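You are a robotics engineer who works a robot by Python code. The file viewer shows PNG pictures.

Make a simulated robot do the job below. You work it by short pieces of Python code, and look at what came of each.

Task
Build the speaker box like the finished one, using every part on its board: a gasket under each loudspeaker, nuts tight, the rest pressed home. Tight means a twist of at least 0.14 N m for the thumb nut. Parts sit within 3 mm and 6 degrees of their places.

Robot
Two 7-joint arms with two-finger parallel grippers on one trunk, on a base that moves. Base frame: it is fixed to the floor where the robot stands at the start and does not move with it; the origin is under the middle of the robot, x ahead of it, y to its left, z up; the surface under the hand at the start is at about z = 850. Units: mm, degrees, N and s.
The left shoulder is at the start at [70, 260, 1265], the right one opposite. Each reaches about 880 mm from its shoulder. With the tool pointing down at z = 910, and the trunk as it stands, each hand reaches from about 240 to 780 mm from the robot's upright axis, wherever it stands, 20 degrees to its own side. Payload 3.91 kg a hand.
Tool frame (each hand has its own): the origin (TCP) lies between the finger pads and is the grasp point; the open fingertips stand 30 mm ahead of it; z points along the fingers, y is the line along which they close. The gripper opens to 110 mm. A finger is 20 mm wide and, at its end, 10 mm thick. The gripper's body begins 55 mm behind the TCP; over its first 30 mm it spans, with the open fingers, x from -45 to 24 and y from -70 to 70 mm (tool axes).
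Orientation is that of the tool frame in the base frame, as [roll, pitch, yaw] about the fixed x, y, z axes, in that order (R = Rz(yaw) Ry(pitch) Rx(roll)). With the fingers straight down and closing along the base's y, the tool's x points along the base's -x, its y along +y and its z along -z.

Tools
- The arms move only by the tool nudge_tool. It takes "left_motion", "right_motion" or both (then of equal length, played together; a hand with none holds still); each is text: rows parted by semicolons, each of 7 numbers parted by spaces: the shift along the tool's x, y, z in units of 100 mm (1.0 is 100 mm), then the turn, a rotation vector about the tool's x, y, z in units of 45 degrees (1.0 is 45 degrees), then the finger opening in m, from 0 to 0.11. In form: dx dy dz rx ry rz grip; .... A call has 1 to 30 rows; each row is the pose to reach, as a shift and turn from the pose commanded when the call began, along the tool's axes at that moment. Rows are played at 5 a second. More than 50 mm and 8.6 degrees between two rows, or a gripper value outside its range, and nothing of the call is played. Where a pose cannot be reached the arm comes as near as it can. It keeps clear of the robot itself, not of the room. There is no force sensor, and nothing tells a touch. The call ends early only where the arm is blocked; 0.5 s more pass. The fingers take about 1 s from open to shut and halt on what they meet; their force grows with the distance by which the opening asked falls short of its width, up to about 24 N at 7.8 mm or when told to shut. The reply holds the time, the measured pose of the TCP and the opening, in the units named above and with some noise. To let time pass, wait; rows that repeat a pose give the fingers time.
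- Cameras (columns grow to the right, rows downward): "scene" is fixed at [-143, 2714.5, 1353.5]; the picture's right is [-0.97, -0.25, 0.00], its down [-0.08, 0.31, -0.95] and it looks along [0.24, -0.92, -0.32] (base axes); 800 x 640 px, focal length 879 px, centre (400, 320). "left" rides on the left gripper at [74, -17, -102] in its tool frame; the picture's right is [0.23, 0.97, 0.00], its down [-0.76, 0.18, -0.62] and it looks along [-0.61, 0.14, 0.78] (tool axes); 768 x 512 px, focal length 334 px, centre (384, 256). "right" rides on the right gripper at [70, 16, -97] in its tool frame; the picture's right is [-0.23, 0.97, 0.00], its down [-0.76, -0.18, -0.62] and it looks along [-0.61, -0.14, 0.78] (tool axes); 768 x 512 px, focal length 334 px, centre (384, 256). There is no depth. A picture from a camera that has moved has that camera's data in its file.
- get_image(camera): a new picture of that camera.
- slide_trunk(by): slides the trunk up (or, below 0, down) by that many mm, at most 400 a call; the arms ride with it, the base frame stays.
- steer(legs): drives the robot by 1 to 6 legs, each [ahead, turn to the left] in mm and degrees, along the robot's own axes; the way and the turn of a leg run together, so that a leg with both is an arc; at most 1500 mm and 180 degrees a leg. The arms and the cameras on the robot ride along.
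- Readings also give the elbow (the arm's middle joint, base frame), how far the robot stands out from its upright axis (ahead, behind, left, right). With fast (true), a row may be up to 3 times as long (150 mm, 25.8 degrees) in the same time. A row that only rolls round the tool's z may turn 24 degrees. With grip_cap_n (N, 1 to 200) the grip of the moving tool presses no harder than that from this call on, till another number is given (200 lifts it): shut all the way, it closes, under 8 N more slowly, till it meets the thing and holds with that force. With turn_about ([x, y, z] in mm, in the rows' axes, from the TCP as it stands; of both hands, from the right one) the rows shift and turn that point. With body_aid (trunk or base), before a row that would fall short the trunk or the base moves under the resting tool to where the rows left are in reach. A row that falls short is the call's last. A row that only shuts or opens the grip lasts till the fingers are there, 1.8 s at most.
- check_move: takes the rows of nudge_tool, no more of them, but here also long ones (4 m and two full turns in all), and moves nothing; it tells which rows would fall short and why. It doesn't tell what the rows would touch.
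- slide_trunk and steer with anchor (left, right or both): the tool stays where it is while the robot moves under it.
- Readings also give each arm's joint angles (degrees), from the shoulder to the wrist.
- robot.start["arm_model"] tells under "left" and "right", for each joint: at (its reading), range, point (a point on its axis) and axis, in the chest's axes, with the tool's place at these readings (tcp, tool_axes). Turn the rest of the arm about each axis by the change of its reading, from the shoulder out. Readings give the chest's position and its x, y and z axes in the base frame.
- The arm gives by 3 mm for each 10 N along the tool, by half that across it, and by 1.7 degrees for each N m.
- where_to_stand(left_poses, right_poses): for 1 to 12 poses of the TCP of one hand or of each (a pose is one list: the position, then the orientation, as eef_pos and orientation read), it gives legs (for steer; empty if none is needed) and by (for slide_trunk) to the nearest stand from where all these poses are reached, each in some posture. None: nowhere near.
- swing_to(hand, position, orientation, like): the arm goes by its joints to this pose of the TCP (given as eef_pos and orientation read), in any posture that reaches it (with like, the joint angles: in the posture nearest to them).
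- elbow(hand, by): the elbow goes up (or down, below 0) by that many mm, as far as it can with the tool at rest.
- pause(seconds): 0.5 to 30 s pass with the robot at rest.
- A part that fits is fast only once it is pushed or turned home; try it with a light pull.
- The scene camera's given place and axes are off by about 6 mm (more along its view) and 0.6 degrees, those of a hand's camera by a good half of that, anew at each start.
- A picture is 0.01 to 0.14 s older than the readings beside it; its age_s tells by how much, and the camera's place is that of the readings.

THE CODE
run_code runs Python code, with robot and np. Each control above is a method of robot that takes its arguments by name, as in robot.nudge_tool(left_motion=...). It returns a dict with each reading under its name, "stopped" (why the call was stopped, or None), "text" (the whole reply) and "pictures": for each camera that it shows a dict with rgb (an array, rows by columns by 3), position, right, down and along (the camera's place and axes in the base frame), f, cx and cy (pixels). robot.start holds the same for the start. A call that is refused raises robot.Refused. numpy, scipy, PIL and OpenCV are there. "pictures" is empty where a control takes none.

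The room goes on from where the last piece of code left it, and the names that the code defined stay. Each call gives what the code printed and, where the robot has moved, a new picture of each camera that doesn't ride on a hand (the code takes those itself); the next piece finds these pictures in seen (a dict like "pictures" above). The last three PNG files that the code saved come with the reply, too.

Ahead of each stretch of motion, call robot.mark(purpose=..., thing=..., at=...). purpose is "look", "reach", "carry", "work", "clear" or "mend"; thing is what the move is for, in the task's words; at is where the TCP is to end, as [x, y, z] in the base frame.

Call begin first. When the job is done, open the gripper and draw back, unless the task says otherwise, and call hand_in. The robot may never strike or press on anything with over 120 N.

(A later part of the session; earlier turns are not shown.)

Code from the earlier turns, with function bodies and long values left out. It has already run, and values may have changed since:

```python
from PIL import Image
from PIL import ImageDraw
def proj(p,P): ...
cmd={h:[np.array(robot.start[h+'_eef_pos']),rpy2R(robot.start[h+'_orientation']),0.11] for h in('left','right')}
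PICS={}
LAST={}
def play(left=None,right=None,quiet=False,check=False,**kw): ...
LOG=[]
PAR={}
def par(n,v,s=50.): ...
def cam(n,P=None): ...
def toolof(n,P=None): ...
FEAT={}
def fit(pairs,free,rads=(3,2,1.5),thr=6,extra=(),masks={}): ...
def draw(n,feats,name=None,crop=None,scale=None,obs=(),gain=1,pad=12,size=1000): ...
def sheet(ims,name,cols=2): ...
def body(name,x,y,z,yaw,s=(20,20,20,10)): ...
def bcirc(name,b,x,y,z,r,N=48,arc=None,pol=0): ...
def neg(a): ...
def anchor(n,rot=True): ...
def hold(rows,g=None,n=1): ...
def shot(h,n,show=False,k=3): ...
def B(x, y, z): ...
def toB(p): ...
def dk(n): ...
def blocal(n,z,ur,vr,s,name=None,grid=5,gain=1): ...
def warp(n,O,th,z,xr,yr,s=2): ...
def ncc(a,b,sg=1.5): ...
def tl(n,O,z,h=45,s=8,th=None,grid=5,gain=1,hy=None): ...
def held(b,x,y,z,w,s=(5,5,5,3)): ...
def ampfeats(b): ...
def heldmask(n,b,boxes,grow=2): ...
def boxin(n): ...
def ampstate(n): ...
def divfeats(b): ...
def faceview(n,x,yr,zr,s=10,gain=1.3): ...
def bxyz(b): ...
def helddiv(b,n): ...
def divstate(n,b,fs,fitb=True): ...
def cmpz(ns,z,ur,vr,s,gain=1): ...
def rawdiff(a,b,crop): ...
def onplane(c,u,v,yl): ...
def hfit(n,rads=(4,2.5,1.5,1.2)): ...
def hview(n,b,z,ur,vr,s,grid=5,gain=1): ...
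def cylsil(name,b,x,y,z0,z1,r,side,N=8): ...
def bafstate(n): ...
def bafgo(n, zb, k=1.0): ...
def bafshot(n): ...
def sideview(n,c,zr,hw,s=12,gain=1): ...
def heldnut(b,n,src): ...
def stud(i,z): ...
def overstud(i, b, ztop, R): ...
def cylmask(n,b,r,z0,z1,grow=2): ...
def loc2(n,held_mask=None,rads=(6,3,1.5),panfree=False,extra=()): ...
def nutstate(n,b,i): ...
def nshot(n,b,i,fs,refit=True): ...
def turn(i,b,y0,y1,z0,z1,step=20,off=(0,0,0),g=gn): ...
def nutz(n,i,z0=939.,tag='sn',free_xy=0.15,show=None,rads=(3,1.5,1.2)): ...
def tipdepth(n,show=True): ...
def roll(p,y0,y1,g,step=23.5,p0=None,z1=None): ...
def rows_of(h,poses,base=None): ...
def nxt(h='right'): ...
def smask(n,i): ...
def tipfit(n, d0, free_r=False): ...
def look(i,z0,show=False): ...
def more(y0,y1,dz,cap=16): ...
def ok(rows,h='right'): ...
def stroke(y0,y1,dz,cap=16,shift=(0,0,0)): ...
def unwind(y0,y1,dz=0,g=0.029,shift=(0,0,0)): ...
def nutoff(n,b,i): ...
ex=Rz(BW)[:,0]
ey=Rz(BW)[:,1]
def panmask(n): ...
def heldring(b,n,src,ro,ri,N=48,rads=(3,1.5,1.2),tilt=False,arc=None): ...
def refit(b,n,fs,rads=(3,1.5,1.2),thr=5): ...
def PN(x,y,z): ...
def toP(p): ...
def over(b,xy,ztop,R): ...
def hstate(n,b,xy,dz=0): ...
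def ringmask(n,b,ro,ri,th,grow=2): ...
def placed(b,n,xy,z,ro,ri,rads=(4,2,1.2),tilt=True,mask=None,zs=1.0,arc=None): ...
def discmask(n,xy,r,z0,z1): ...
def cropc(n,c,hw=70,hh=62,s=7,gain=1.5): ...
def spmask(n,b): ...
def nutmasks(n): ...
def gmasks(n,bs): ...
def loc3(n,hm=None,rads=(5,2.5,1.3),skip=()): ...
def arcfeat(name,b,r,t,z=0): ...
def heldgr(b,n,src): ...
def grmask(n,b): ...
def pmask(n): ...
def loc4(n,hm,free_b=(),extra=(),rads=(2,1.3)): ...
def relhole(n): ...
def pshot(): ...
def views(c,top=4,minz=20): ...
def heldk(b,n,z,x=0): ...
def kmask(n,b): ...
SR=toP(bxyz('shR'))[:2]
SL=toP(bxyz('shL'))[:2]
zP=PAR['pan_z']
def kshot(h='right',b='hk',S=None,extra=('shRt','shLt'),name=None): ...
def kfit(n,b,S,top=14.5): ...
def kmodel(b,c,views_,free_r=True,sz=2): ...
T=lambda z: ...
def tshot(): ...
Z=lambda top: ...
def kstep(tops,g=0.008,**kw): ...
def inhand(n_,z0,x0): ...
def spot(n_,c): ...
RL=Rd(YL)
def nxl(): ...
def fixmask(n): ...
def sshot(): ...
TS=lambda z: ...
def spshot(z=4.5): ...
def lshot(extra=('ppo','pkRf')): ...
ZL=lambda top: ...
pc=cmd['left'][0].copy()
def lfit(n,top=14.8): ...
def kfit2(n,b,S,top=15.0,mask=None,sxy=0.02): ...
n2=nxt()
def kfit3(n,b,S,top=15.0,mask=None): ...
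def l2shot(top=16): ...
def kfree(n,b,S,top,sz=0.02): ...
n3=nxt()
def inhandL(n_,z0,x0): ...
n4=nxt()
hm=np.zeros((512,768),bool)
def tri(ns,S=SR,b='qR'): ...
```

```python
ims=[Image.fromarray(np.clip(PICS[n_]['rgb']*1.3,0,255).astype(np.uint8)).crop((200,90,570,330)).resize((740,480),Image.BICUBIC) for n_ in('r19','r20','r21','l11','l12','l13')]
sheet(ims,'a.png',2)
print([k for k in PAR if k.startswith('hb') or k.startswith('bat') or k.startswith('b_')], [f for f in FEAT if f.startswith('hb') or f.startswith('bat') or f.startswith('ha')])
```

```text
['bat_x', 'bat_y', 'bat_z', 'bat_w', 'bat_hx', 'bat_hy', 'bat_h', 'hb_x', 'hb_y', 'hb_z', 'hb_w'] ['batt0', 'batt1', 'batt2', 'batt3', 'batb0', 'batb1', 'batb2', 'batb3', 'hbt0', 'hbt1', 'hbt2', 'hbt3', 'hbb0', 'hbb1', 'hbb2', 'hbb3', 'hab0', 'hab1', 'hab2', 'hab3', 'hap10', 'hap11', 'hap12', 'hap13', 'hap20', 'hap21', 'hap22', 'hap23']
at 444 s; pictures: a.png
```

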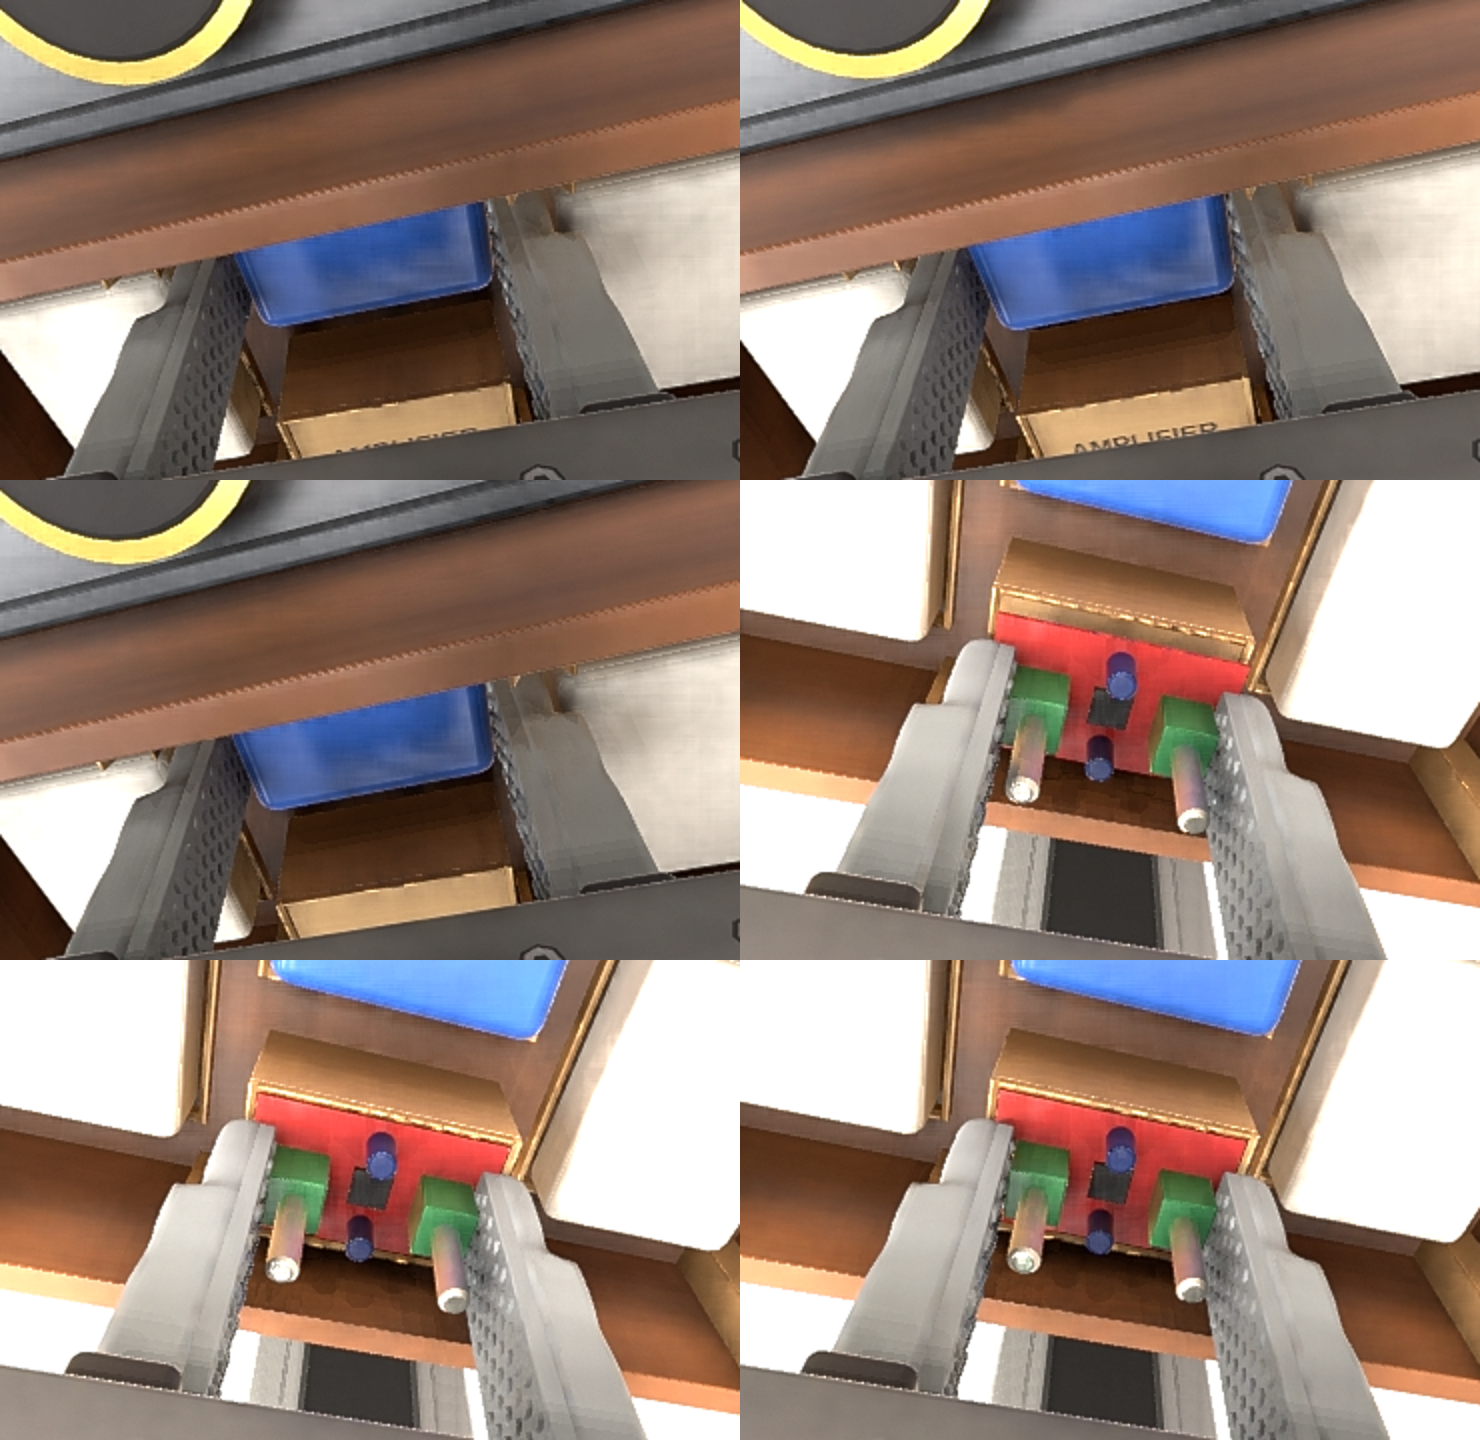

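```python
from scipy.ndimage import map_coordinates
def ortho(n_,c,hw=6,step=0.1):
    g=np.arange(-hw,hw+1e-6,step); X,Y=np.meshgrid(g,g)
    P=c[None]+X.reshape(-1,1)*np.r_[ex[:2],0]+Y.reshape(-1,1)*np.r_[ey[:2],0]
    uv=proj(cam(n_),P); a=PICS[n_]['rgb'].astype(float)
    return np.stack([map_coordinates(a[...,k],[uv[:,1]-0.5,uv[:,0]-0.5],order=3).reshape(X.shape) for k in range(3)],-1),X,Y
ims=[];res=[]
ns=['r%d'%i for i in list(range(126,133))+list(range(136,160))]
for n_ in ns:
    im,X,Y=ortho(n_,PN(SL[0],SL[1],zP+9.8))
    gr=im[...,2]/np.maximum(im[...,0],1); b=im[...,2]
    m=(np.hypot(X,Y)<4.5); top=np.percentile(b[m],92); w=np.clip((b-0.72*top)/(0.12*top),0,1)*(gr>0.85)*m
    cx,cy=(w*X).sum()/w.sum(),(w*Y).sum()/w.sum()
    p,R=toolof(n_); print(n_,'tip %.2f %.2f'%(cx,cy),'area %.1f'%(w.sum()*0.01),'| hand',np.round(toP(p)[:2],2),'z %.1f'%p[2],'cmd %.1f'%PICS[n_]['cmd'][0][2])
    I=Image.fromarray(np.clip(im[::-1]*1.1,0,255).astype(np.uint8)).resize((182,182),Image.BICUBIC); d=ImageDraw.Draw(I); d.line([91,0,91,182],fill=(0,255,0)); d.line([0,91,182,91],fill=(0,255,0)); d.text((2,2),n_,fill=(255,0,0)); ims.append(I)
sheet(ims,'a.png',8)
```

```text
r126 tip -0.65 -0.33 area 13.7 | hand [25.49  1.61] z 960.3 cmd 959.7
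r127 tip -0.62 -0.31 area 13.3 | hand [25.69  1.58] z 957.1 cmd 955.5
r128 tip -0.63 -0.32 area 13.6 | hand [25.83  2.04] z 956.4 cmd 950.4
r129 tip -0.72 -0.31 area 13.1 | hand [25.93  2.01] z 956.2 cmd 956.6
r130 tip -0.63 -0.30 area 13.7 | hand [25.96  1.08] z 958.4 cmd 959.0
r131 tip -0.67 -0.31 area 13.5 | hand [25.74  2.66] z 960.5 cmd 961.6
r132 tip -0.73 -0.41 area 13.5 | hand [25.74 -1.28] z 959.1 cmd 952.0
r136 tip -0.95 -0.60 area 12.0 | hand [-27.28 -14.57] z 971.3 cmd 971.8
r137 tip -0.90 -0.62 area 13.0 | hand [-27.45 -14.54] z 962.7 cmd 961.9
r138 tip -0.98 -0.67 area 12.3 | hand [-27.92 -14.2 ] z 960.3 cmd 953.9
r139 tip -0.91 -0.62 area 12.7 | hand [-27.5  -13.97] z 964.5 cmd 964.3
r140 tip -0.95 -0.64 area 12.8 | hand [-26.44 -13.35] z 972.6 cmd 972.3
r141 tip -0.86 -0.63 area 12.7 | hand [-27.43 -14.17] z 970.4 cmd 969.1
r142 tip -0.89 -0.74 area 12.3 | hand [-27.97 -14.2 ] z 958.2 cmd 951.8
r143 tip -0.83 -0.64 area 12.0 | hand [-27.9  -14.07] z 957.8 cmd 957.3
r144 tip -0.88 -0.70 area 13.2 | hand [-27.61 -14.46] z 961.1 cmd 961.7
r145 tip -0.90 -0.60 area 13.1 | hand [-27.18 -13.76] z 968.8 cmd 967.6
r146 tip -0.89 -0.74 area 12.0 | hand [-27.83 -14.58] z 958.8 cmd 958.4
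r147 tip -0.95 -0.75 area 13.0 | hand [-27.82 -14.53] z 958.4 cmd 955.6
r148 tip -0.34 0.03 area 58.2 | hand [-28.09 -15.92] z 972.0 cmd 965.2
r149 tip -0.38 0.03 area 57.6 | hand [-28.2  -15.92] z 971.8 cmd 960.6
r150 tip -0.90 -0.69 area 12.4 | hand [-28.34 -15.43] z 961.8 cmd 962.0
r151 tip -0.92 -0.72 area 12.1 | hand [-27.97 -15.36] z 961.5 cmd 962.0
r152 tip -0.87 -0.57 area 12.7 | hand [-27.64 -15.56] z 965.0 cmd 966.0
r153 tip -0.91 -0.63 area 13.0 | hand [-27.37 -15.5 ] z 971.3 cmd 972.3
r154 tip -0.91 -0.75 area 13.0 | hand [-27.83 -15.68] z 963.0 cmd 960.6
r155 tip -0.87 -0.72 area 13.0 | hand [-27.78 -15.36] z 963.1 cmd 962.2
r156 tip -0.90 -0.68 area 12.8 | hand [-27.54 -15.58] z 966.0 cmd 966.4
r157 tip -0.90 -0.73 area 12.7 | hand [-27.84 -15.47] z 961.8 cmd 956.5
r158 tip -0.91 -0.72 area 12.5 | hand [-27.7  -15.83] z 960.7 cmd 960.9
r159 tip -0.84 -0.73 area 12.7 | hand [-27.76 -16.46] z 964.0 cmd 964.7
at 444 s; pictures: a.png
```

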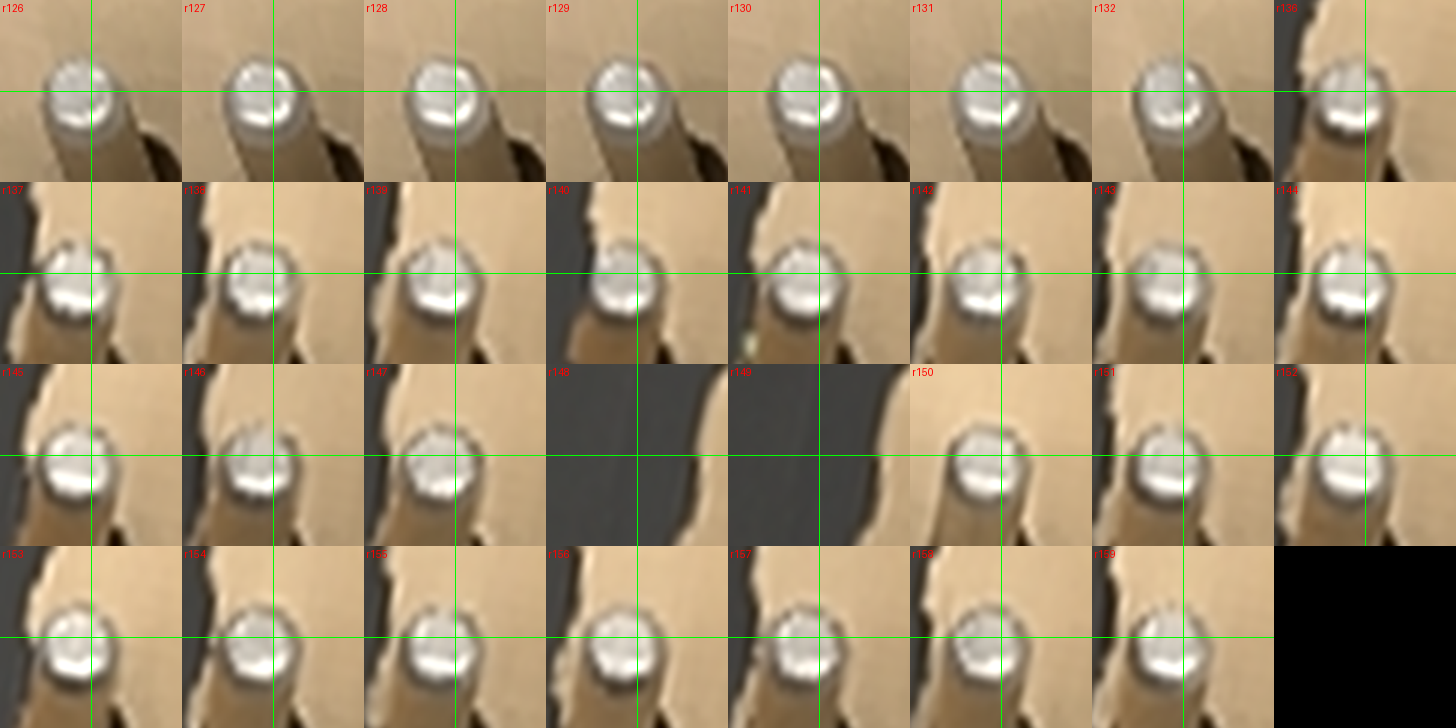

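```python
n5=nxt(); shot('right',n5,k=9); loc4(n5,hm|discmask(n5,SR,10.5,zP,zP+16),extra=['ppo'])
body('tS',*PN(SL[0]-0.8,SL[1]-0.6,zP),0); fs=[bcirc('tS%d'%z,'tS',0,0,z,3.0,24) for z in(0,5)]
c=proj(cam(n5),np.array([PN(SL[0],SL[1],zP+4)]))[0]
draw(n5,fs,'a.png',crop=(int(c[0])-25,int(c[1])-25,int(c[0])+35,int(c[1])+25),scale=16,gain=2.0)
```

```text
r163 d [-0.88 -0.24  1.11 -0.1  -0.16 -0.06] sd [0.16 0.15 0.16] res 0.14 | pan-local [ 185.98 -134.27] z 1005.52 yaw 81.53 tilt [ 0.1  -0.27] | vs cmd [ 0.7  -0.15  0.52]
  -> [ 186.04 -134.26] z 1005.48 []
at 444 s; pictures: a.png
```

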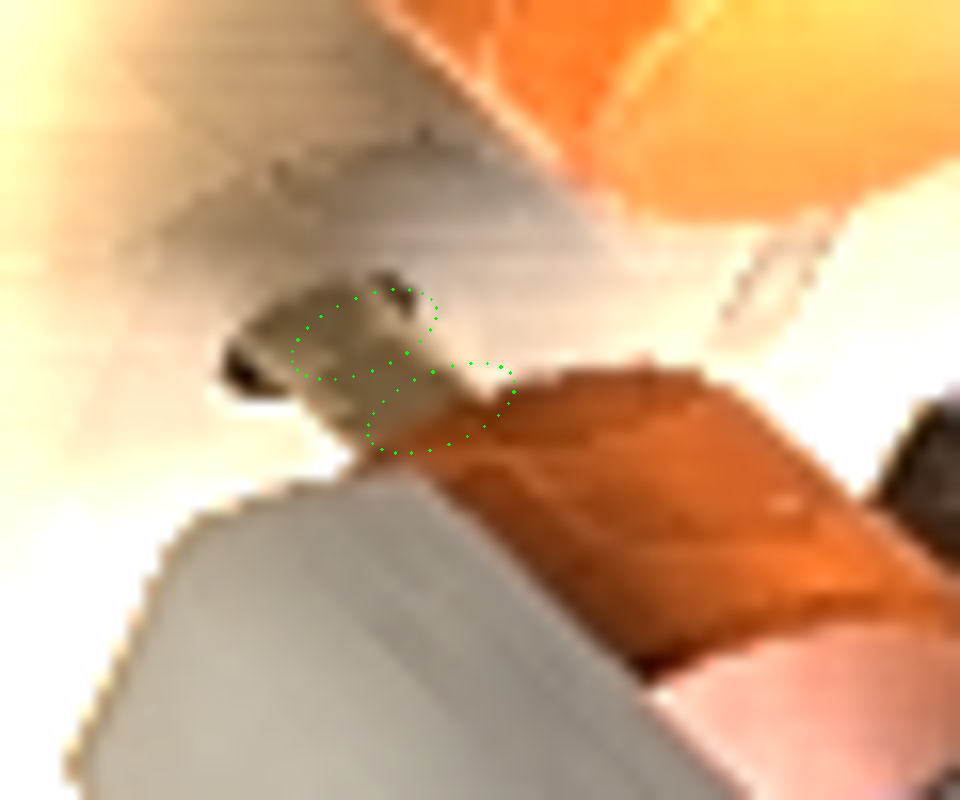

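```python
def tips(n_,z=934.9):
    out=[];ims=[]
    for y in(-16,16):
        c=B(-27,y,z); uv=proj(cam(n_),np.array([c]))[0]
        if not(10<uv[0]<758 and 10<uv[1]<500): ims.append(Image.new('RGB',(200,200))); continue
        im,X,Y=ortho(n_,c,5,0.05)
        I=Image.fromarray(np.clip(im[::-1]*1.0,0,255).astype(np.uint8)).resize((200,200),Image.BICUBIC); d=ImageDraw.Draw(I); d.ellipse([60,60,140,140],outline=(0,255,0)); d.text((2,2),n_+' %d'%y,fill=(255,0,0)); ims.append(I)
    return ims
L=['l12','l13','l16','l17','l18','l19','l20','l21','l22','l23','l24','l25','l26','l27','l28','l29','l30','l31','l32','l33','l37','l43','l49']
for n_ in L:
    if n_ in PICS: p,R=toolof(n_); print(n_,np.round(toB(p),1),np.round([PAR[k] for k in dk(n_)],2))
ims=[]
for n_ in ['l12','l13','l18','l19','l20','l21','l25','l26','l33','l37','l43','l49']: ims+=tips(n_)
sheet(ims,'a.png',8)
```

```text
l12 [-25.8  -0.2 931.9] [ 0.82  0.65 -0.01  0.05 -0.01  0.06]
l13 [-25.3  -0.2 935.3] [ 0.55  0.01 -0.14  0.1   0.05  0.01]
l16 [  0.7 -35.  990.7] [0.15 0.   1.52 0.15 0.12 0.  ]
l17 [  0.4 -38.2 980.7] [ 0.73 -0.73 -1.    0.15  0.11 -0.04]
l18 [  0.2 -37.6 932.5] [ 0.71 -0.29 -0.05  0.14  0.16 -0.08]
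l19 [  0.9 -38.  935.9] [ 0.55  0.62 -0.08  0.17  0.14 -0.07]
l20 [  1.  -37.2 932.1] [ 0.17 -0.56  0.29  0.12  0.14 -0.04]
l21 [  1.3 -37.6 936.9] [-0.23 -0.26 -0.73  0.08  0.11 -0.04]
l22 [ -8.2 281.7 922.2] [-0.3   0.19  0.01  0.06  0.02  0.04]
l23 [ -9.3 279.4 924.6] [-0.42  0.66  0.59  0.06  0.    0.07]
l24 [  0.6  35.3 988.8] [ 0.47 -0.25  0.9   0.18  0.09 -0.01]
l25 [  0.8  37.6 982.1] [-0.04 -0.07 -0.27  0.22  0.11 -0.03]
l26 [  1.6  37.1 932.3] [-0.06  0.48  0.24  0.2   0.07 -0.01]
l27 [308.6 189.5 927.8] [ 0.7   1.43  1.08 -0.05 -0.02  0.01]
l28 [306.9 187.  902.9] [-0.08  0.08 -0.03  0.   -0.   -0.01]
l29 [305.8 188.7 902.4] [-0.17 -0.07  0.4  -0.05  0.02 -0.01]
l30 [ -1.   -1.  969.2] [ 0.06  0.23  0.84 -0.05  0.02 -0.07]
l31 [ -0.    1.  968.1] [ 0.18  0.44  0.24  0.03  0.08 -0.04]
l32 [  0.4   0.3 962. ] [ 0.81 -0.62  0.52  0.04  0.04  0.02]
l33 [  0.2  -0.  949.9] [0.03 0.4  0.22 0.11 0.07 0.02]
l37 [  0.8  64.9 984.2] [-1.03  1.08 -0.02 -0.05 -0.11  0.07]
l43 [  0.7  67.3 958.8] [-1.06  0.26 -0.02  0.01  0.04  0.09]
l49 [-27.9  18.  993.1] [-0.16  0.83  1.09  0.19 -0.11 -0.11]
at 444 s; pictures: a.png
```

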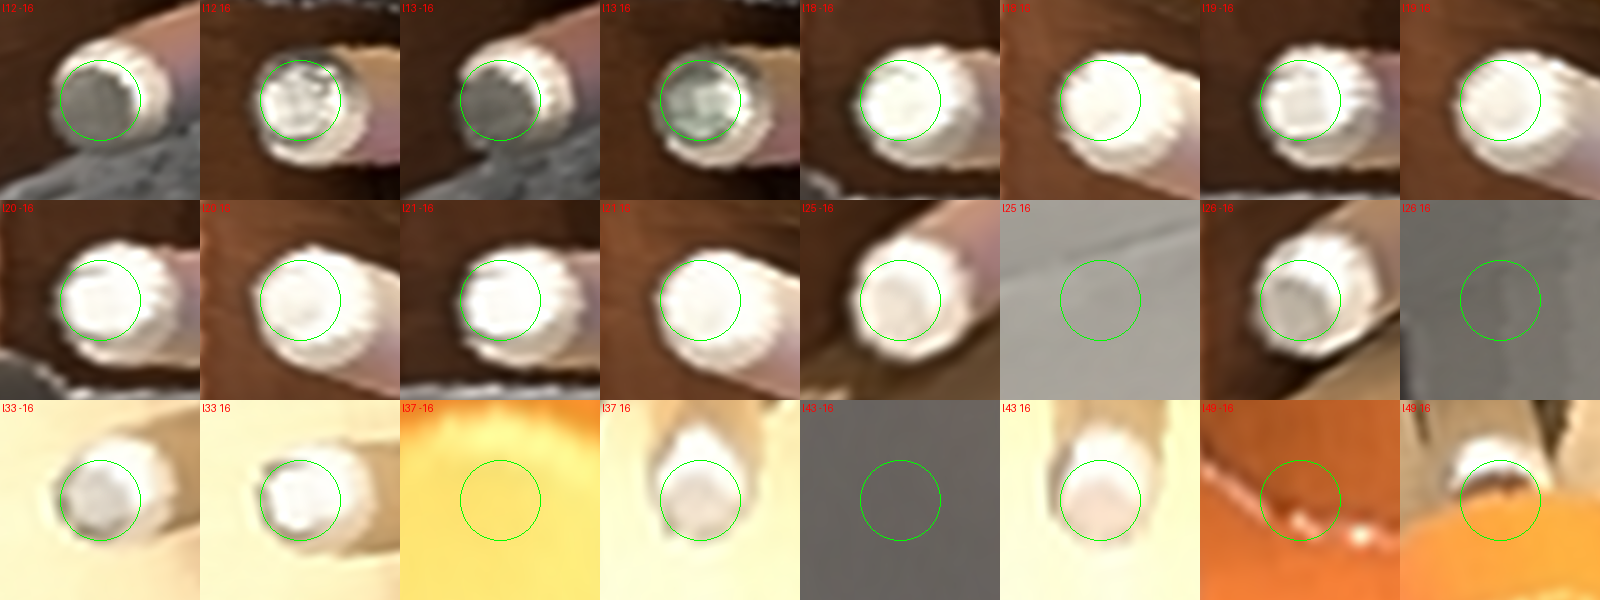

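```python
robot.mark(purpose='look',thing='amplifier',at=[float(v) for v in ZL(52)])
r=play(left=[(ZL(t),RL,0.008) for t in (31,43,50,52)])
n,e,im=lshot(extra=('ppo',)); _=kfree(n,'qR',SR,15.1)
ims=[]
for n_ in ['l37','l43','l49',n]:
    im,X,Y=ortho(n_,B(-27,16,934.9),5,0.025); I=Image.fromarray(np.clip(im[::-1],0,255).astype(np.uint8)); d=ImageDraw.Draw(I); d.ellipse([120,120,280,280],outline=(0,255,0)); d.text((2,2),n_,fill=(255,0,0)); ims.append(I)
for n_ in ['l37','l43','l49',n]:
    im,X,Y=ortho(n_,B(-27,16,zP),6,0.03); I=Image.fromarray(np.clip(im[::-1],0,255).astype(np.uint8)); d=ImageDraw.Draw(I); d.ellipse([100,100,300,300],outline=(0,255,0)); d.text((2,2),n_,fill=(255,0,0)); ims.append(I)
sheet(ims,'a.png',4)
```

```text
left t 445.2 pos [418.8  33.9 999.7] err [-0.6 -1.4  1.2] rot err [ 0.11  0.08 -0.35] yaw -98.8 grip 19.4 q [101.9, -10.4, -103.5, 118.0, -70.9, 3.2, 106.7]
l58 d [-0.12  0.53 -0.41  0.07  0.06 -0.03] sd [0.09 0.07 0.14] res 0.12 | pan-local [-27.91  15.54] z 999.34 yaw -98.86 tilt [-0.16  0.13] | vs cmd [-0.84 -1.23  0.8 ]
  -> [-28.05  15.44] z 999.08 []
   res 0.21 n=37 hl_x 0.10(0.23), hl_y 0.17(0.13), hl_z -21.33(0.26), hl_rx -0.02(0.47), hl_ry -0.02(0.87)
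   hl off [-0.74 -0.48] top above panel 52.60 tilt [ 0.08 -0.2 ]
    qR l58 off [ 0.25 -0.27 15.1 ] res 0.24 [('qRf', 27, 0.05), ('qRb', 13, 0.25)]
at 445 s; pictures: scene, a.png
```

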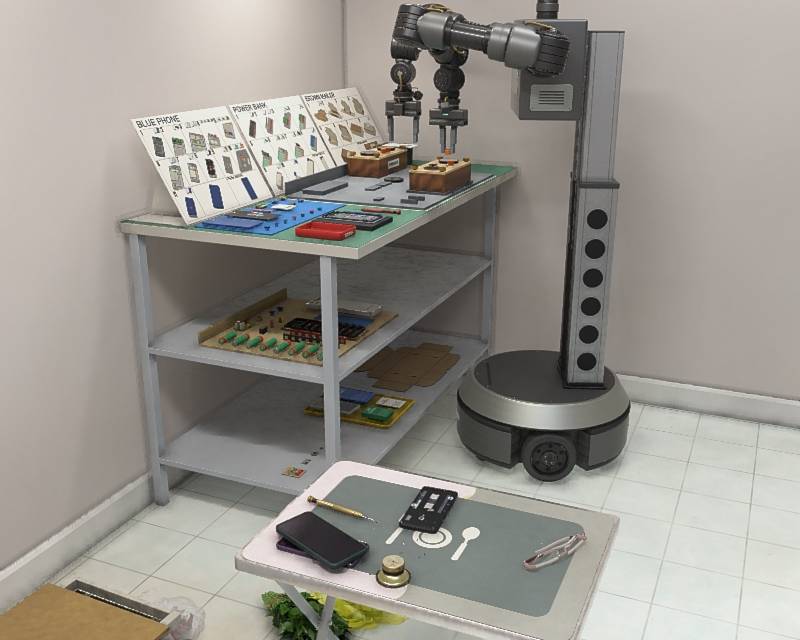

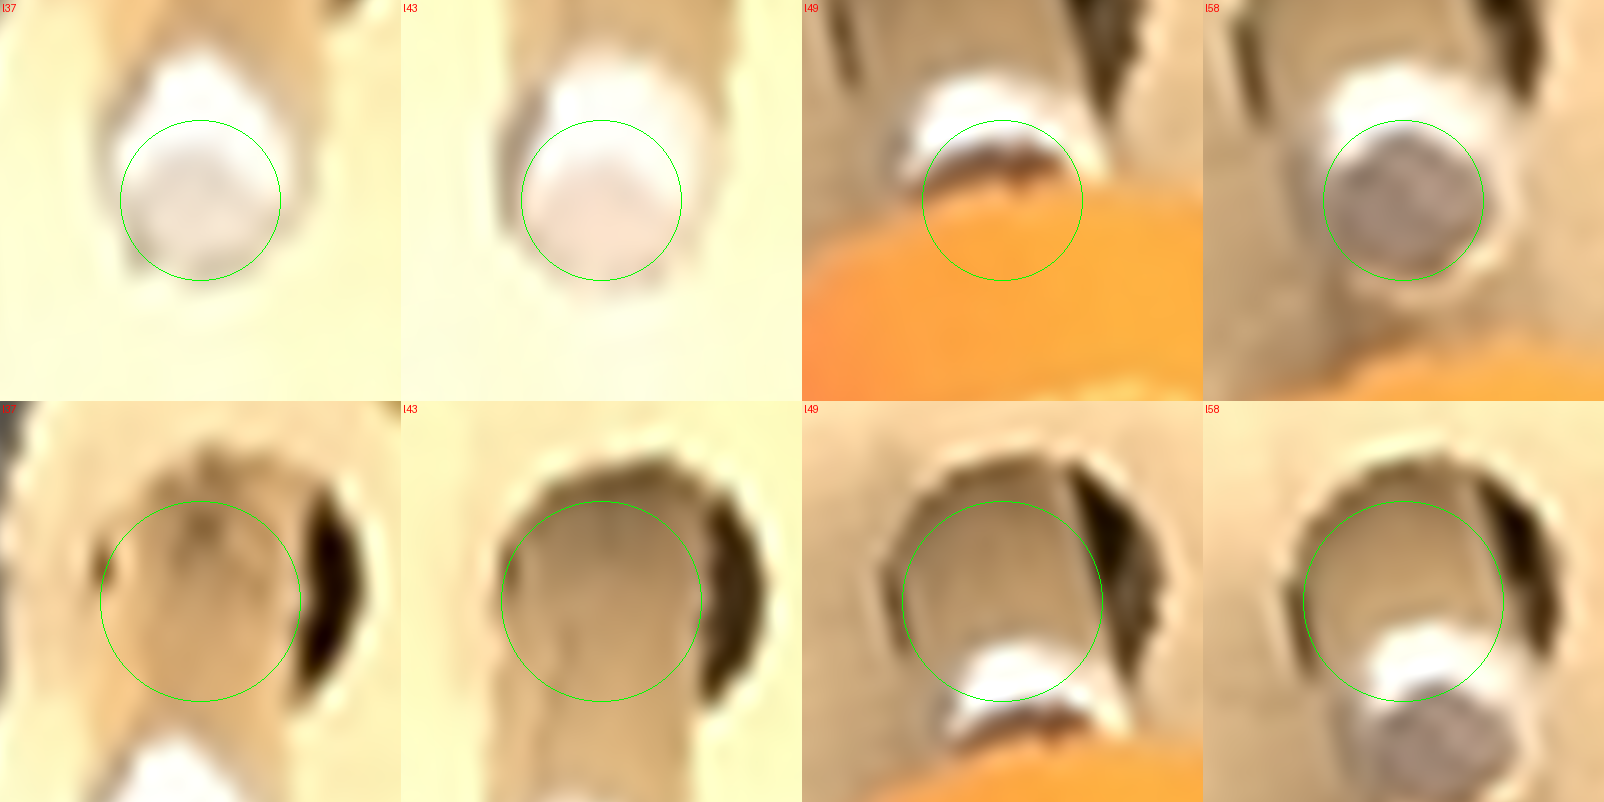

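```python
robot.mark(purpose='mend',thing='knob',at=[float(v) for v in ZL(14.6)])
pc[:2]+=ex[:2]*0.1-ey[:2]*0.35; HZ=21.3
r=play(left=[(ZL(t),RL,0.008) for t in (46,36,28.5,25.2)])
n,e,im=lshot(extra=('ppo',)); im.save('b.png')
```

```text
left t 446.5 pos [419.7  32.3 972. ] err [ 0.3 -2.6  0.4] rot err [ 0.11  0.08 -0.35] yaw -98.8 grip 19.4 q [98.5, -11.2, -106.4, 116.1, -70.3, -0.2, 105.2]
l59 d [-0.3   0.93  0.88 -0.    0.11 -0.04] sd [0.06 0.04 0.11] res 0.12 | pan-local [-26.74  14.73] z 972.73 yaw -98.85 tilt [-0.15  0.08] | vs cmd [ 0.15 -1.85  1.09]
  -> [-26.85  14.67] z 972.48 []
   res 0.29 n=37 hl_x 0.13(0.23), hl_y 0.11(0.14), hl_z -21.25(0.27), hl_rx 0.13(0.48), hl_ry 0.49(0.93)
   hl off [ 0.45 -1.19] top above panel 26.09 tilt [-0.15 -0.64]
at 447 s; pictures: scene, b.png
```

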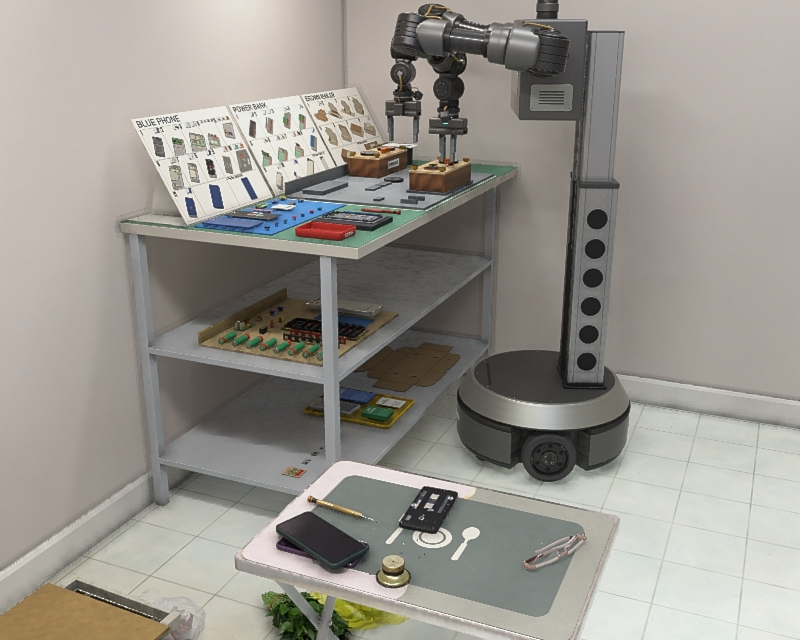

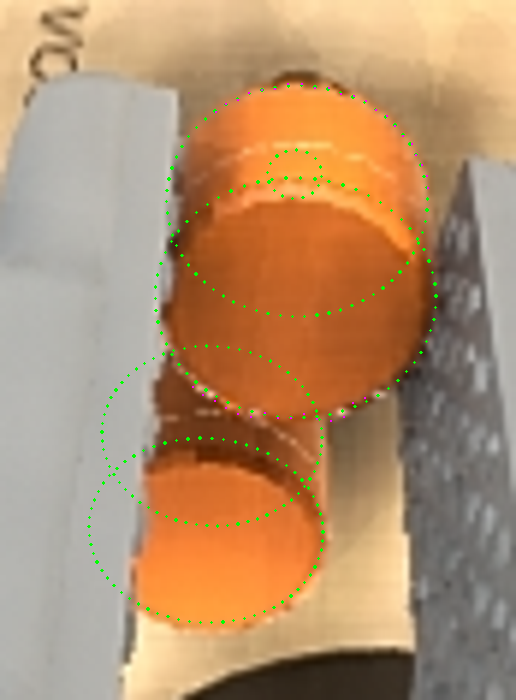

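```python
anchor(n,rot=False); pc=cmd['left'][0].copy(); pc[:2]-=e*0.75
r=play(left=[(ZL(24.8),RL,0.008)])
n,e,im=lshot(extra=('ppo',))
```

```text
anchor left [ 0.03 -1.9   0.84] [ 0.17  0.05 -0.45]
left t 446.9 pos [418.6  33.8 971.6] err [-0.7 -0.2  0.4] rot err [ 0.11  0.08 -0.35] yaw -98.8 grip 19.4 q [98.4, -11.0, -106.6, 116.2, -70.2, -0.4, 105.1]
l60 d [ 0.41  0.64  1.03 -0.02  0.02 -0.02] sd [0.05 0.04 0.11] res 0.13 | pan-local [-26.89  15.96] z 972.01 yaw -98.84 tilt [-0.13  0.08] | vs cmd [0.36 0.35 0.77]
  -> [-26.98  15.9 ] z 971.78 []
   res 0.33 n=37 hl_x 0.13(0.23), hl_y 0.15(0.14), hl_z -21.14(0.27), hl_rx 0.09(0.48), hl_ry 0.67(0.94)
   hl off [0.35 0.08] top above panel 25.50 tilt [-0.15 -0.8 ]
at 447 s; pictures: scene
```

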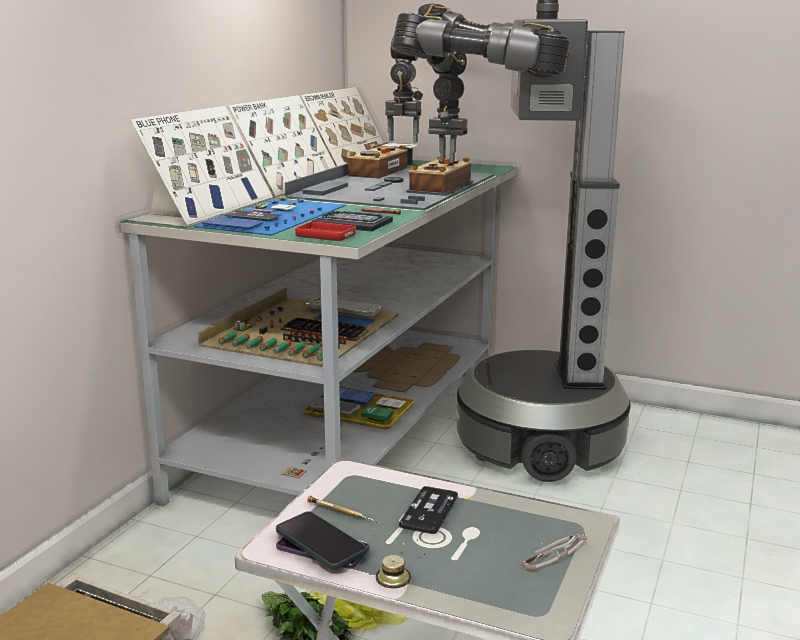

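```python
anchor(n,rot=False); pc=cmd['left'][0].copy(); pc[:2]-=e*0.7
robot.mark(purpose='work',thing='knob',at=[float(v) for v in ZL(14.6)])
def both(topL=16):
    n=nxl(); shot('left',n); loc4(n,discmask(n,SL,11,zP,zP+20),extra=['ppo'])
    m=nxt(); shot('right',m,k=4); loc4(m,hm|discmask(m,SR,10.5,zP,zP+21),extra=['ppo'])
    tri([m,n]); z,y=inhandL(n,-HZ,0.13); p,R=toolof(n)
    print('   left knob: in-hand z %.2f y %.2f -> top %.2f'%(z,y,p[2]+z-zP),'grip',LAST['left_grip_width'])
    return n,m
r=play(left=[(ZL(t),RL,0.008) for t in (22,18,15.0)])
n,m=both()
```

```text
anchor left [0.25 0.31 0.54] [ 0.16  0.05 -0.43]
left t 447.8 pos [420.2  34.4 961.9] err [0.9 0.2 0.5] rot err [-0.03 -0.2  -0.25] yaw -98.7 grip 19.4 q [97.3, -11.1, -107.5, 115.8, -70.0, -1.6, 104.7]
l61 d [-1.11 -0.53  0.56  0.01  0.12 -0.03] sd [0.05 0.03 0.1 ] res 0.14 | pan-local [-27.61  16.22] z 962.82 yaw -98.86 tilt [-0.01 -0.01] | vs cmd [-0.32  0.43  1.38]
  -> [-27.69  16.18] z 962.60 []
r164 d [-0.91 -0.25  1.23 -0.1  -0.14 -0.08] sd [0.16 0.15 0.15] res 0.13 | pan-local [ 185.54 -134.55] z 1005.91 yaw 81.50 tilt [ 0.16 -0.27] | vs cmd [ 0.23 -0.36  0.91]
  -> [ 185.63 -134.53] z 1005.86 []
['r164', 'l61'] [-0.05 -0.37 15.3 ] R 9.89 res 0.21 [0.09 0.07 0.07 0.05]
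   left knob: in-hand z -21.41 y 0.20 -> top 16.05 grip 19.4
at 448 s; pictures: scene
```

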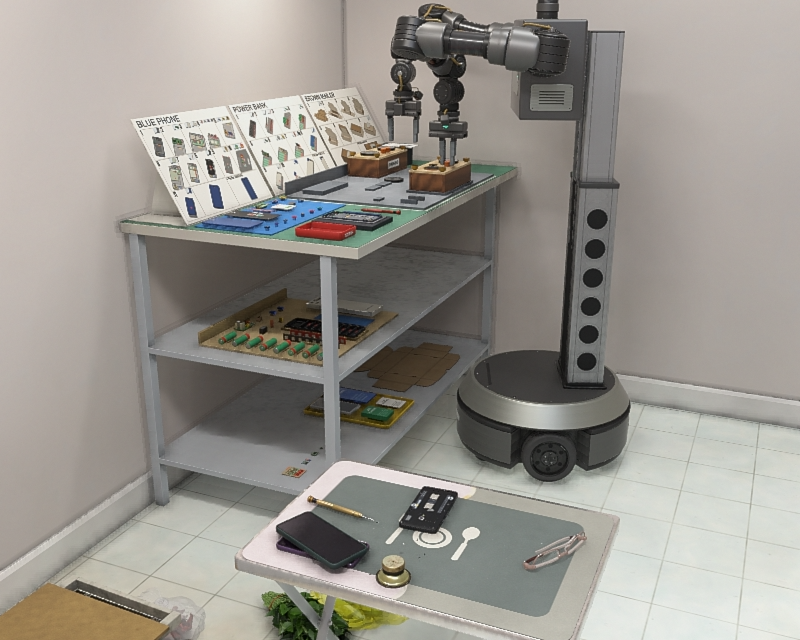

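```python
r=play(left=[(ZL(t),RL,0.008) for t in (12.5,10.2,8.6)])
n,m=both()
```

```text
left t 448.8 pos [418.9  34.  959.4] err [-0.4 -0.2  4.4] rot err [ 0.07 -0.21 -0.25] yaw -98.7 grip 19.2 q [97.3, -11.5, -108.6, 115.4, -68.9, -2.0, 104.6]
l62 d [-0.37  0.34  0.82 -0.02  0.12 -0.09] sd [0.04 0.03 0.1 ] res 0.13 | pan-local [-27.54  15.8 ] z 959.50 yaw -98.86 tilt [0.03 0.02] | vs cmd [-0.31  0.    4.46]
  -> [-27.63  15.76] z 959.29 []
r165 d [-1.18  0.58  1.37 -0.05 -0.17 -0.05] sd [0.17 0.15 0.16] res 0.12 | pan-local [ 185.48 -134.49] z 1005.78 yaw 81.54 tilt [ 0.13 -0.24] | vs cmd [ 0.17 -0.29  0.78]
  -> [ 185.55 -134.47] z 1005.74 []
['r165', 'l62'] [-0.03 -0.37 15.25] R 9.85 res 0.23 [0.08 0.07 0.07 0.06]
   left knob: in-hand z -19.05 y 0.11 -> top 15.09 grip 19.2
at 449 s; pictures: scene
```

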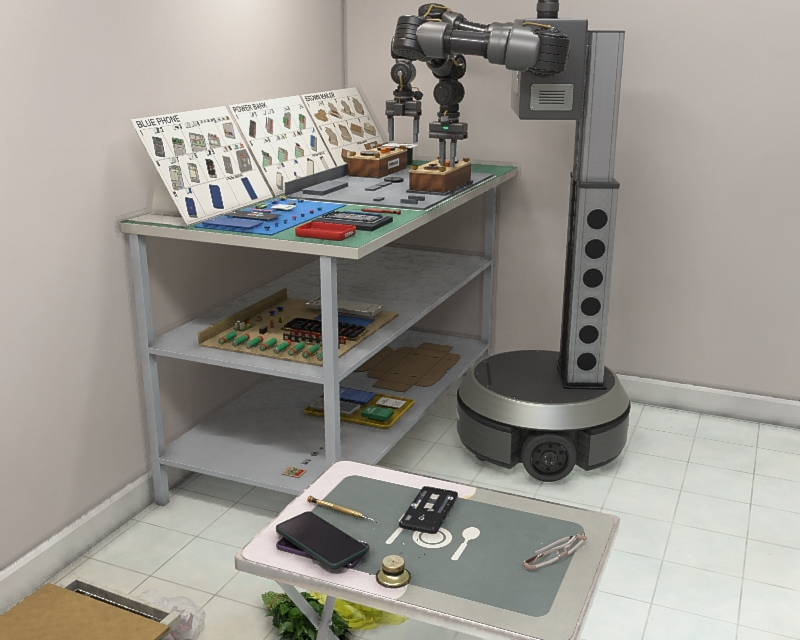

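```python
TL=lambda z: np.r_[pc[:2],z]
r=play(left=[(TL(957.6),RL,0.008),(TL(957.6),RL,0.0245),(TL(959.5),RL,0.0245),(TL(960.6),RL,0.0245)],quiet=True)
HZ=20.7; n,m=both()
r=play(left=[(TL(960.6),RL,0.012)],grip_cap_n=1,quiet=True); n,m=both()
r=play(left=[(TL(962.4),RL,0.012)],quiet=True); n,m=both()
```

```text
l63 d [-0.62  0.01  0.41  0.02  0.1  -0.06] sd [0.04 0.03 0.1 ] res 0.13 | pan-local [-27.25  16.71] z 959.64 yaw -98.86 tilt [ 0.04 -0.01] | vs cmd [ 0.11  0.86 -0.96]
  -> [-27.31  16.69] z 959.47 []
r166 d [-0.97  0.14  0.47 -0.11 -0.15 -0.09] sd [0.17 0.15 0.16] res 0.15 | pan-local [ 185.91 -134.39] z 1005.75 yaw 81.54 tilt [ 0.12 -0.28] | vs cmd [ 0.61 -0.25  0.75]
  -> [ 186.02 -134.36] z 1005.67 []
['r166', 'l63'] [-0.05 -0.54 15.29] R 9.91 res 0.19 [0.07 0.07 0.07 0.05]
   left knob: in-hand z -20.89 y 0.01 -> top 13.44 grip 24.3
l64 d [-0.61  0.03  1.33 -0.06  0.   -0.04] sd [0.04 0.03 0.1 ] res 0.12 | pan-local [-27.39  16.8 ] z 959.67 yaw -98.83 tilt [-0.29 -0.15] | vs cmd [-0.01  0.97 -0.93]
  -> [-27.46  16.77] z 959.47 []
r167 d [-1.06  0.13  0.55 -0.11 -0.16 -0.09] sd [0.17 0.15 0.16] res 0.14 | pan-local [ 185.85 -134.31] z 1005.68 yaw 81.54 tilt [ 0.13 -0.27] | vs cmd [ 0.57 -0.16  0.68]
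  -> [ 185.94 -134.29] z 1005.61 []
['r167', 'l64'] [-0.04 -0.51 15.26] R 9.89 res 0.21 [0.08 0.07 0.07 0.06]
   left knob: in-hand z -21.54 y -0.02 -> top 12.79 grip 19.7
l65 d [-0.24 -0.02  0.66  0.02  0.05  0.03] sd [0.04 0.03 0.1 ] res 0.14 | pan-local [-27.31  16.7 ] z 960.61 yaw -98.85 tilt [-0.35 -0.09] | vs cmd [ 0.05  0.85 -1.79]
  -> [-27.39  16.66] z 960.41 []
r168 d [-1.15  0.06  0.59 -0.11 -0.16 -0.08] sd [0.17 0.15 0.16] res 0.15 | pan-local [ 185.91 -134.27] z 1005.72 yaw 81.54 tilt [ 0.13 -0.28] | vs cmd [ 0.63 -0.14  0.72]
  -> [ 185.99 -134.25] z 1005.66 []
['r168', 'l65'] [ 0.04 -0.53 15.26] R 9.88 res 0.23 [0.08 0.07 0.07 0.05]
   left knob: in-hand z -18.14 y -0.08 -> top 17.13 grip 19.8
at 453 s; pictures: scene
```

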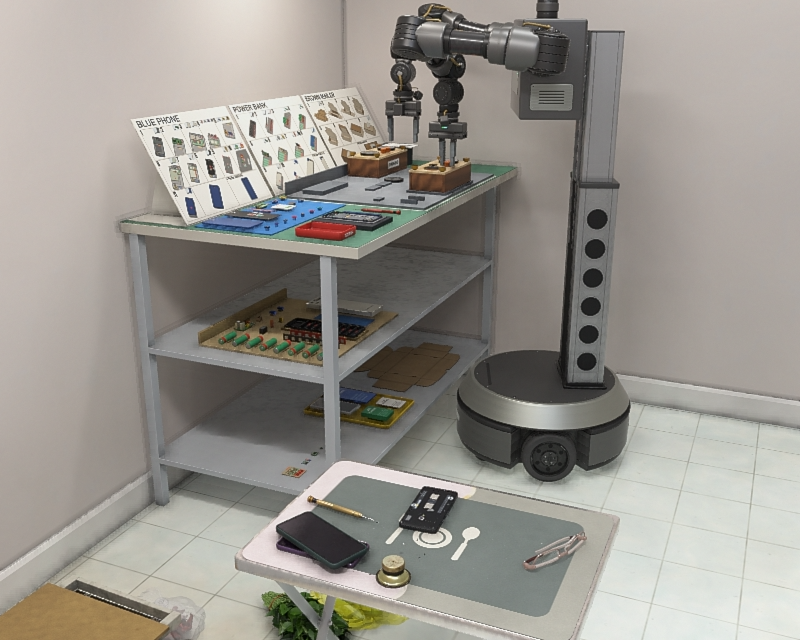

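```python
ims=[kfree(n_,'qL',SL,15.2) for n_ in('l54','l55','l62','l63','l64','l65')]
sheet(ims,'a.png',3)
sheet([cropc(n_,PN(-27,0,zP+8),40,35,8,1.8) for n_ in('r165','r167','r168')],'b.png',3)
```

```text
qL l54 off [-0.2  -0.45 15.2 ] res 0.49 [('qLf', 36, 0.64), ('qLb', 39, 0.24)]
    qL l55 off [-0.1  -0.43 15.2 ] res 0.34 [('qLf', 24, 0.69), ('qLb', 33, 0.25)]
    qL l62 off [-0.23 -0.31 15.2 ] res 0.26 [('qLf', 22, 0.33), ('qLb', 28, 0.21)]
    qL l63 off [-0.27 -0.48 15.2 ] res 0.36 [('qLf', 37, 0.41), ('qLb', 40, 0.19)]
    qL l64 off [-0.28 -0.45 15.2 ] res 0.32 [('qLf', 24, 0.52), ('qLb', 31, 0.19)]
    qL l65 off [-0.17 -0.44 15.2 ] res 0.27 [('qLf', 23, 0.33), ('qLb', 30, 0.16)]
at 453 s; pictures: a.png, b.png
```

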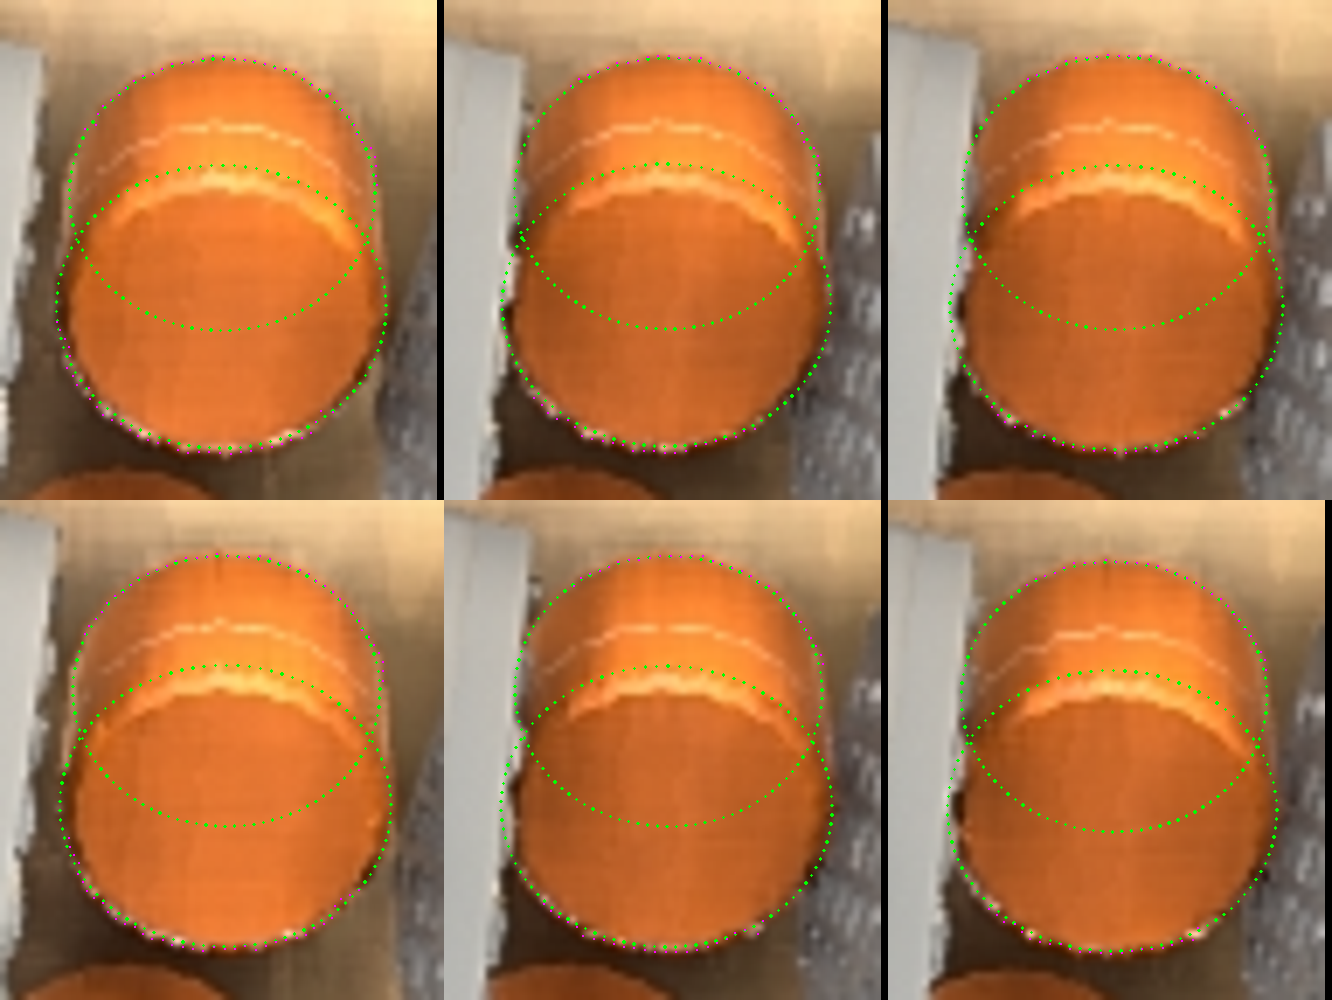

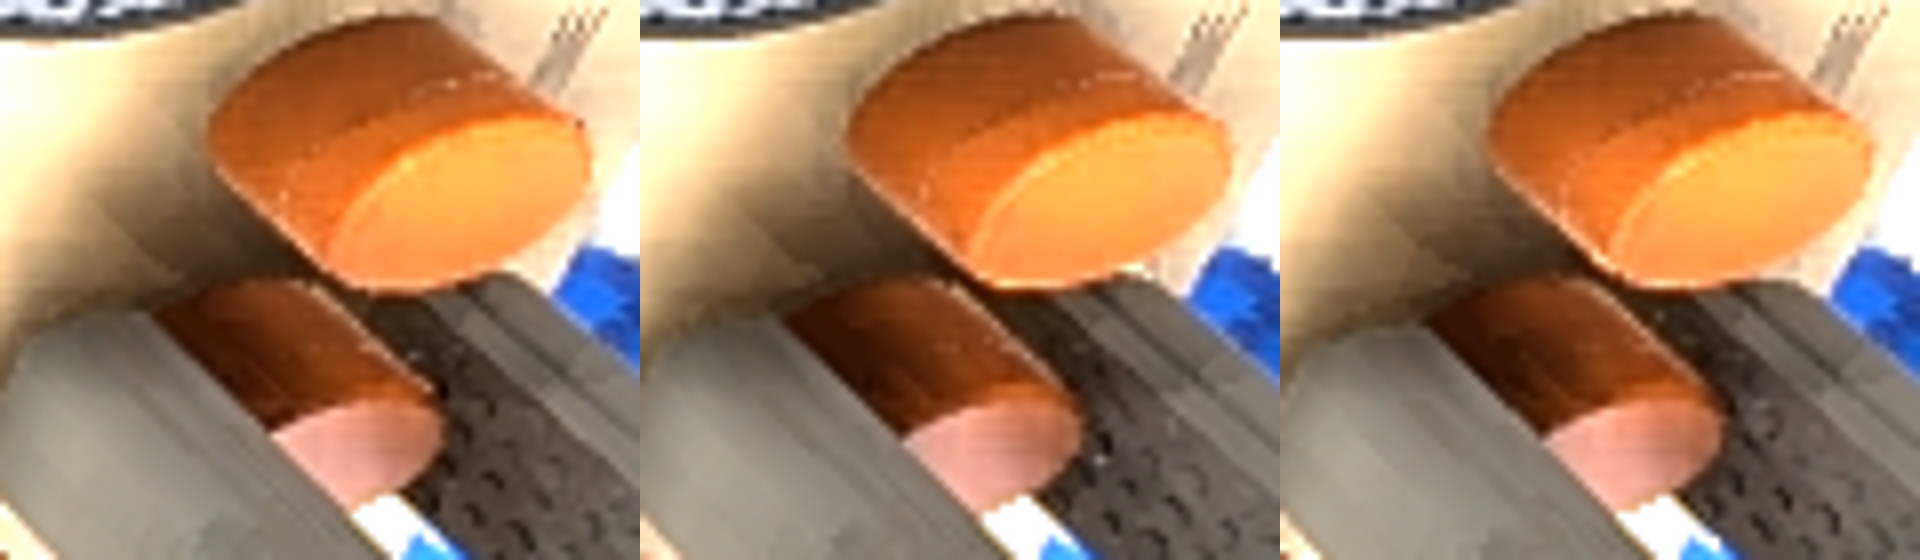

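```python
robot.mark(purpose='clear',thing='knob',at=[float(v) for v in B(40,300,1020)])
r=play(left=[(cmd['left'][0],RL,0.03)],quiet=True)
n,m=both(); _=kfree(n,'qL',SL,15.2)
```

```text
l66 d [ 0.13  0.51  0.51 -0.02  0.02  0.  ] sd [0.04 0.03 0.1 ] res 0.14 | pan-local [-26.95  16.62] z 961.59 yaw -98.85 tilt [-0.36 -0.09] | vs cmd [ 0.4   0.73 -0.81]
  -> [-27.   16.6] z 961.46 []
r169 d [-0.94  0.08  0.49 -0.12 -0.18 -0.07] sd [0.16 0.15 0.16] res 0.13 | pan-local [ 186.02 -134.28] z 1005.50 yaw 81.55 tilt [ 0.09 -0.28] | vs cmd [ 0.74 -0.16  0.5 ]
  -> [ 186.09 -134.27] z 1005.45 []
['r169', 'l66'] [ 0.03 -0.52 15.3 ] R 9.88 res 0.18 [0.06 0.07 0.07 0.04]
   left knob: in-hand z -19.38 y -0.40 -> top 16.94 grip 30.0
    qL l66 off [-0.24 -0.43 15.2 ] res 0.31 [('qLf', 50, 0.16), ('qLb', 45, 0.2)]
at 454 s; pictures: scene
```

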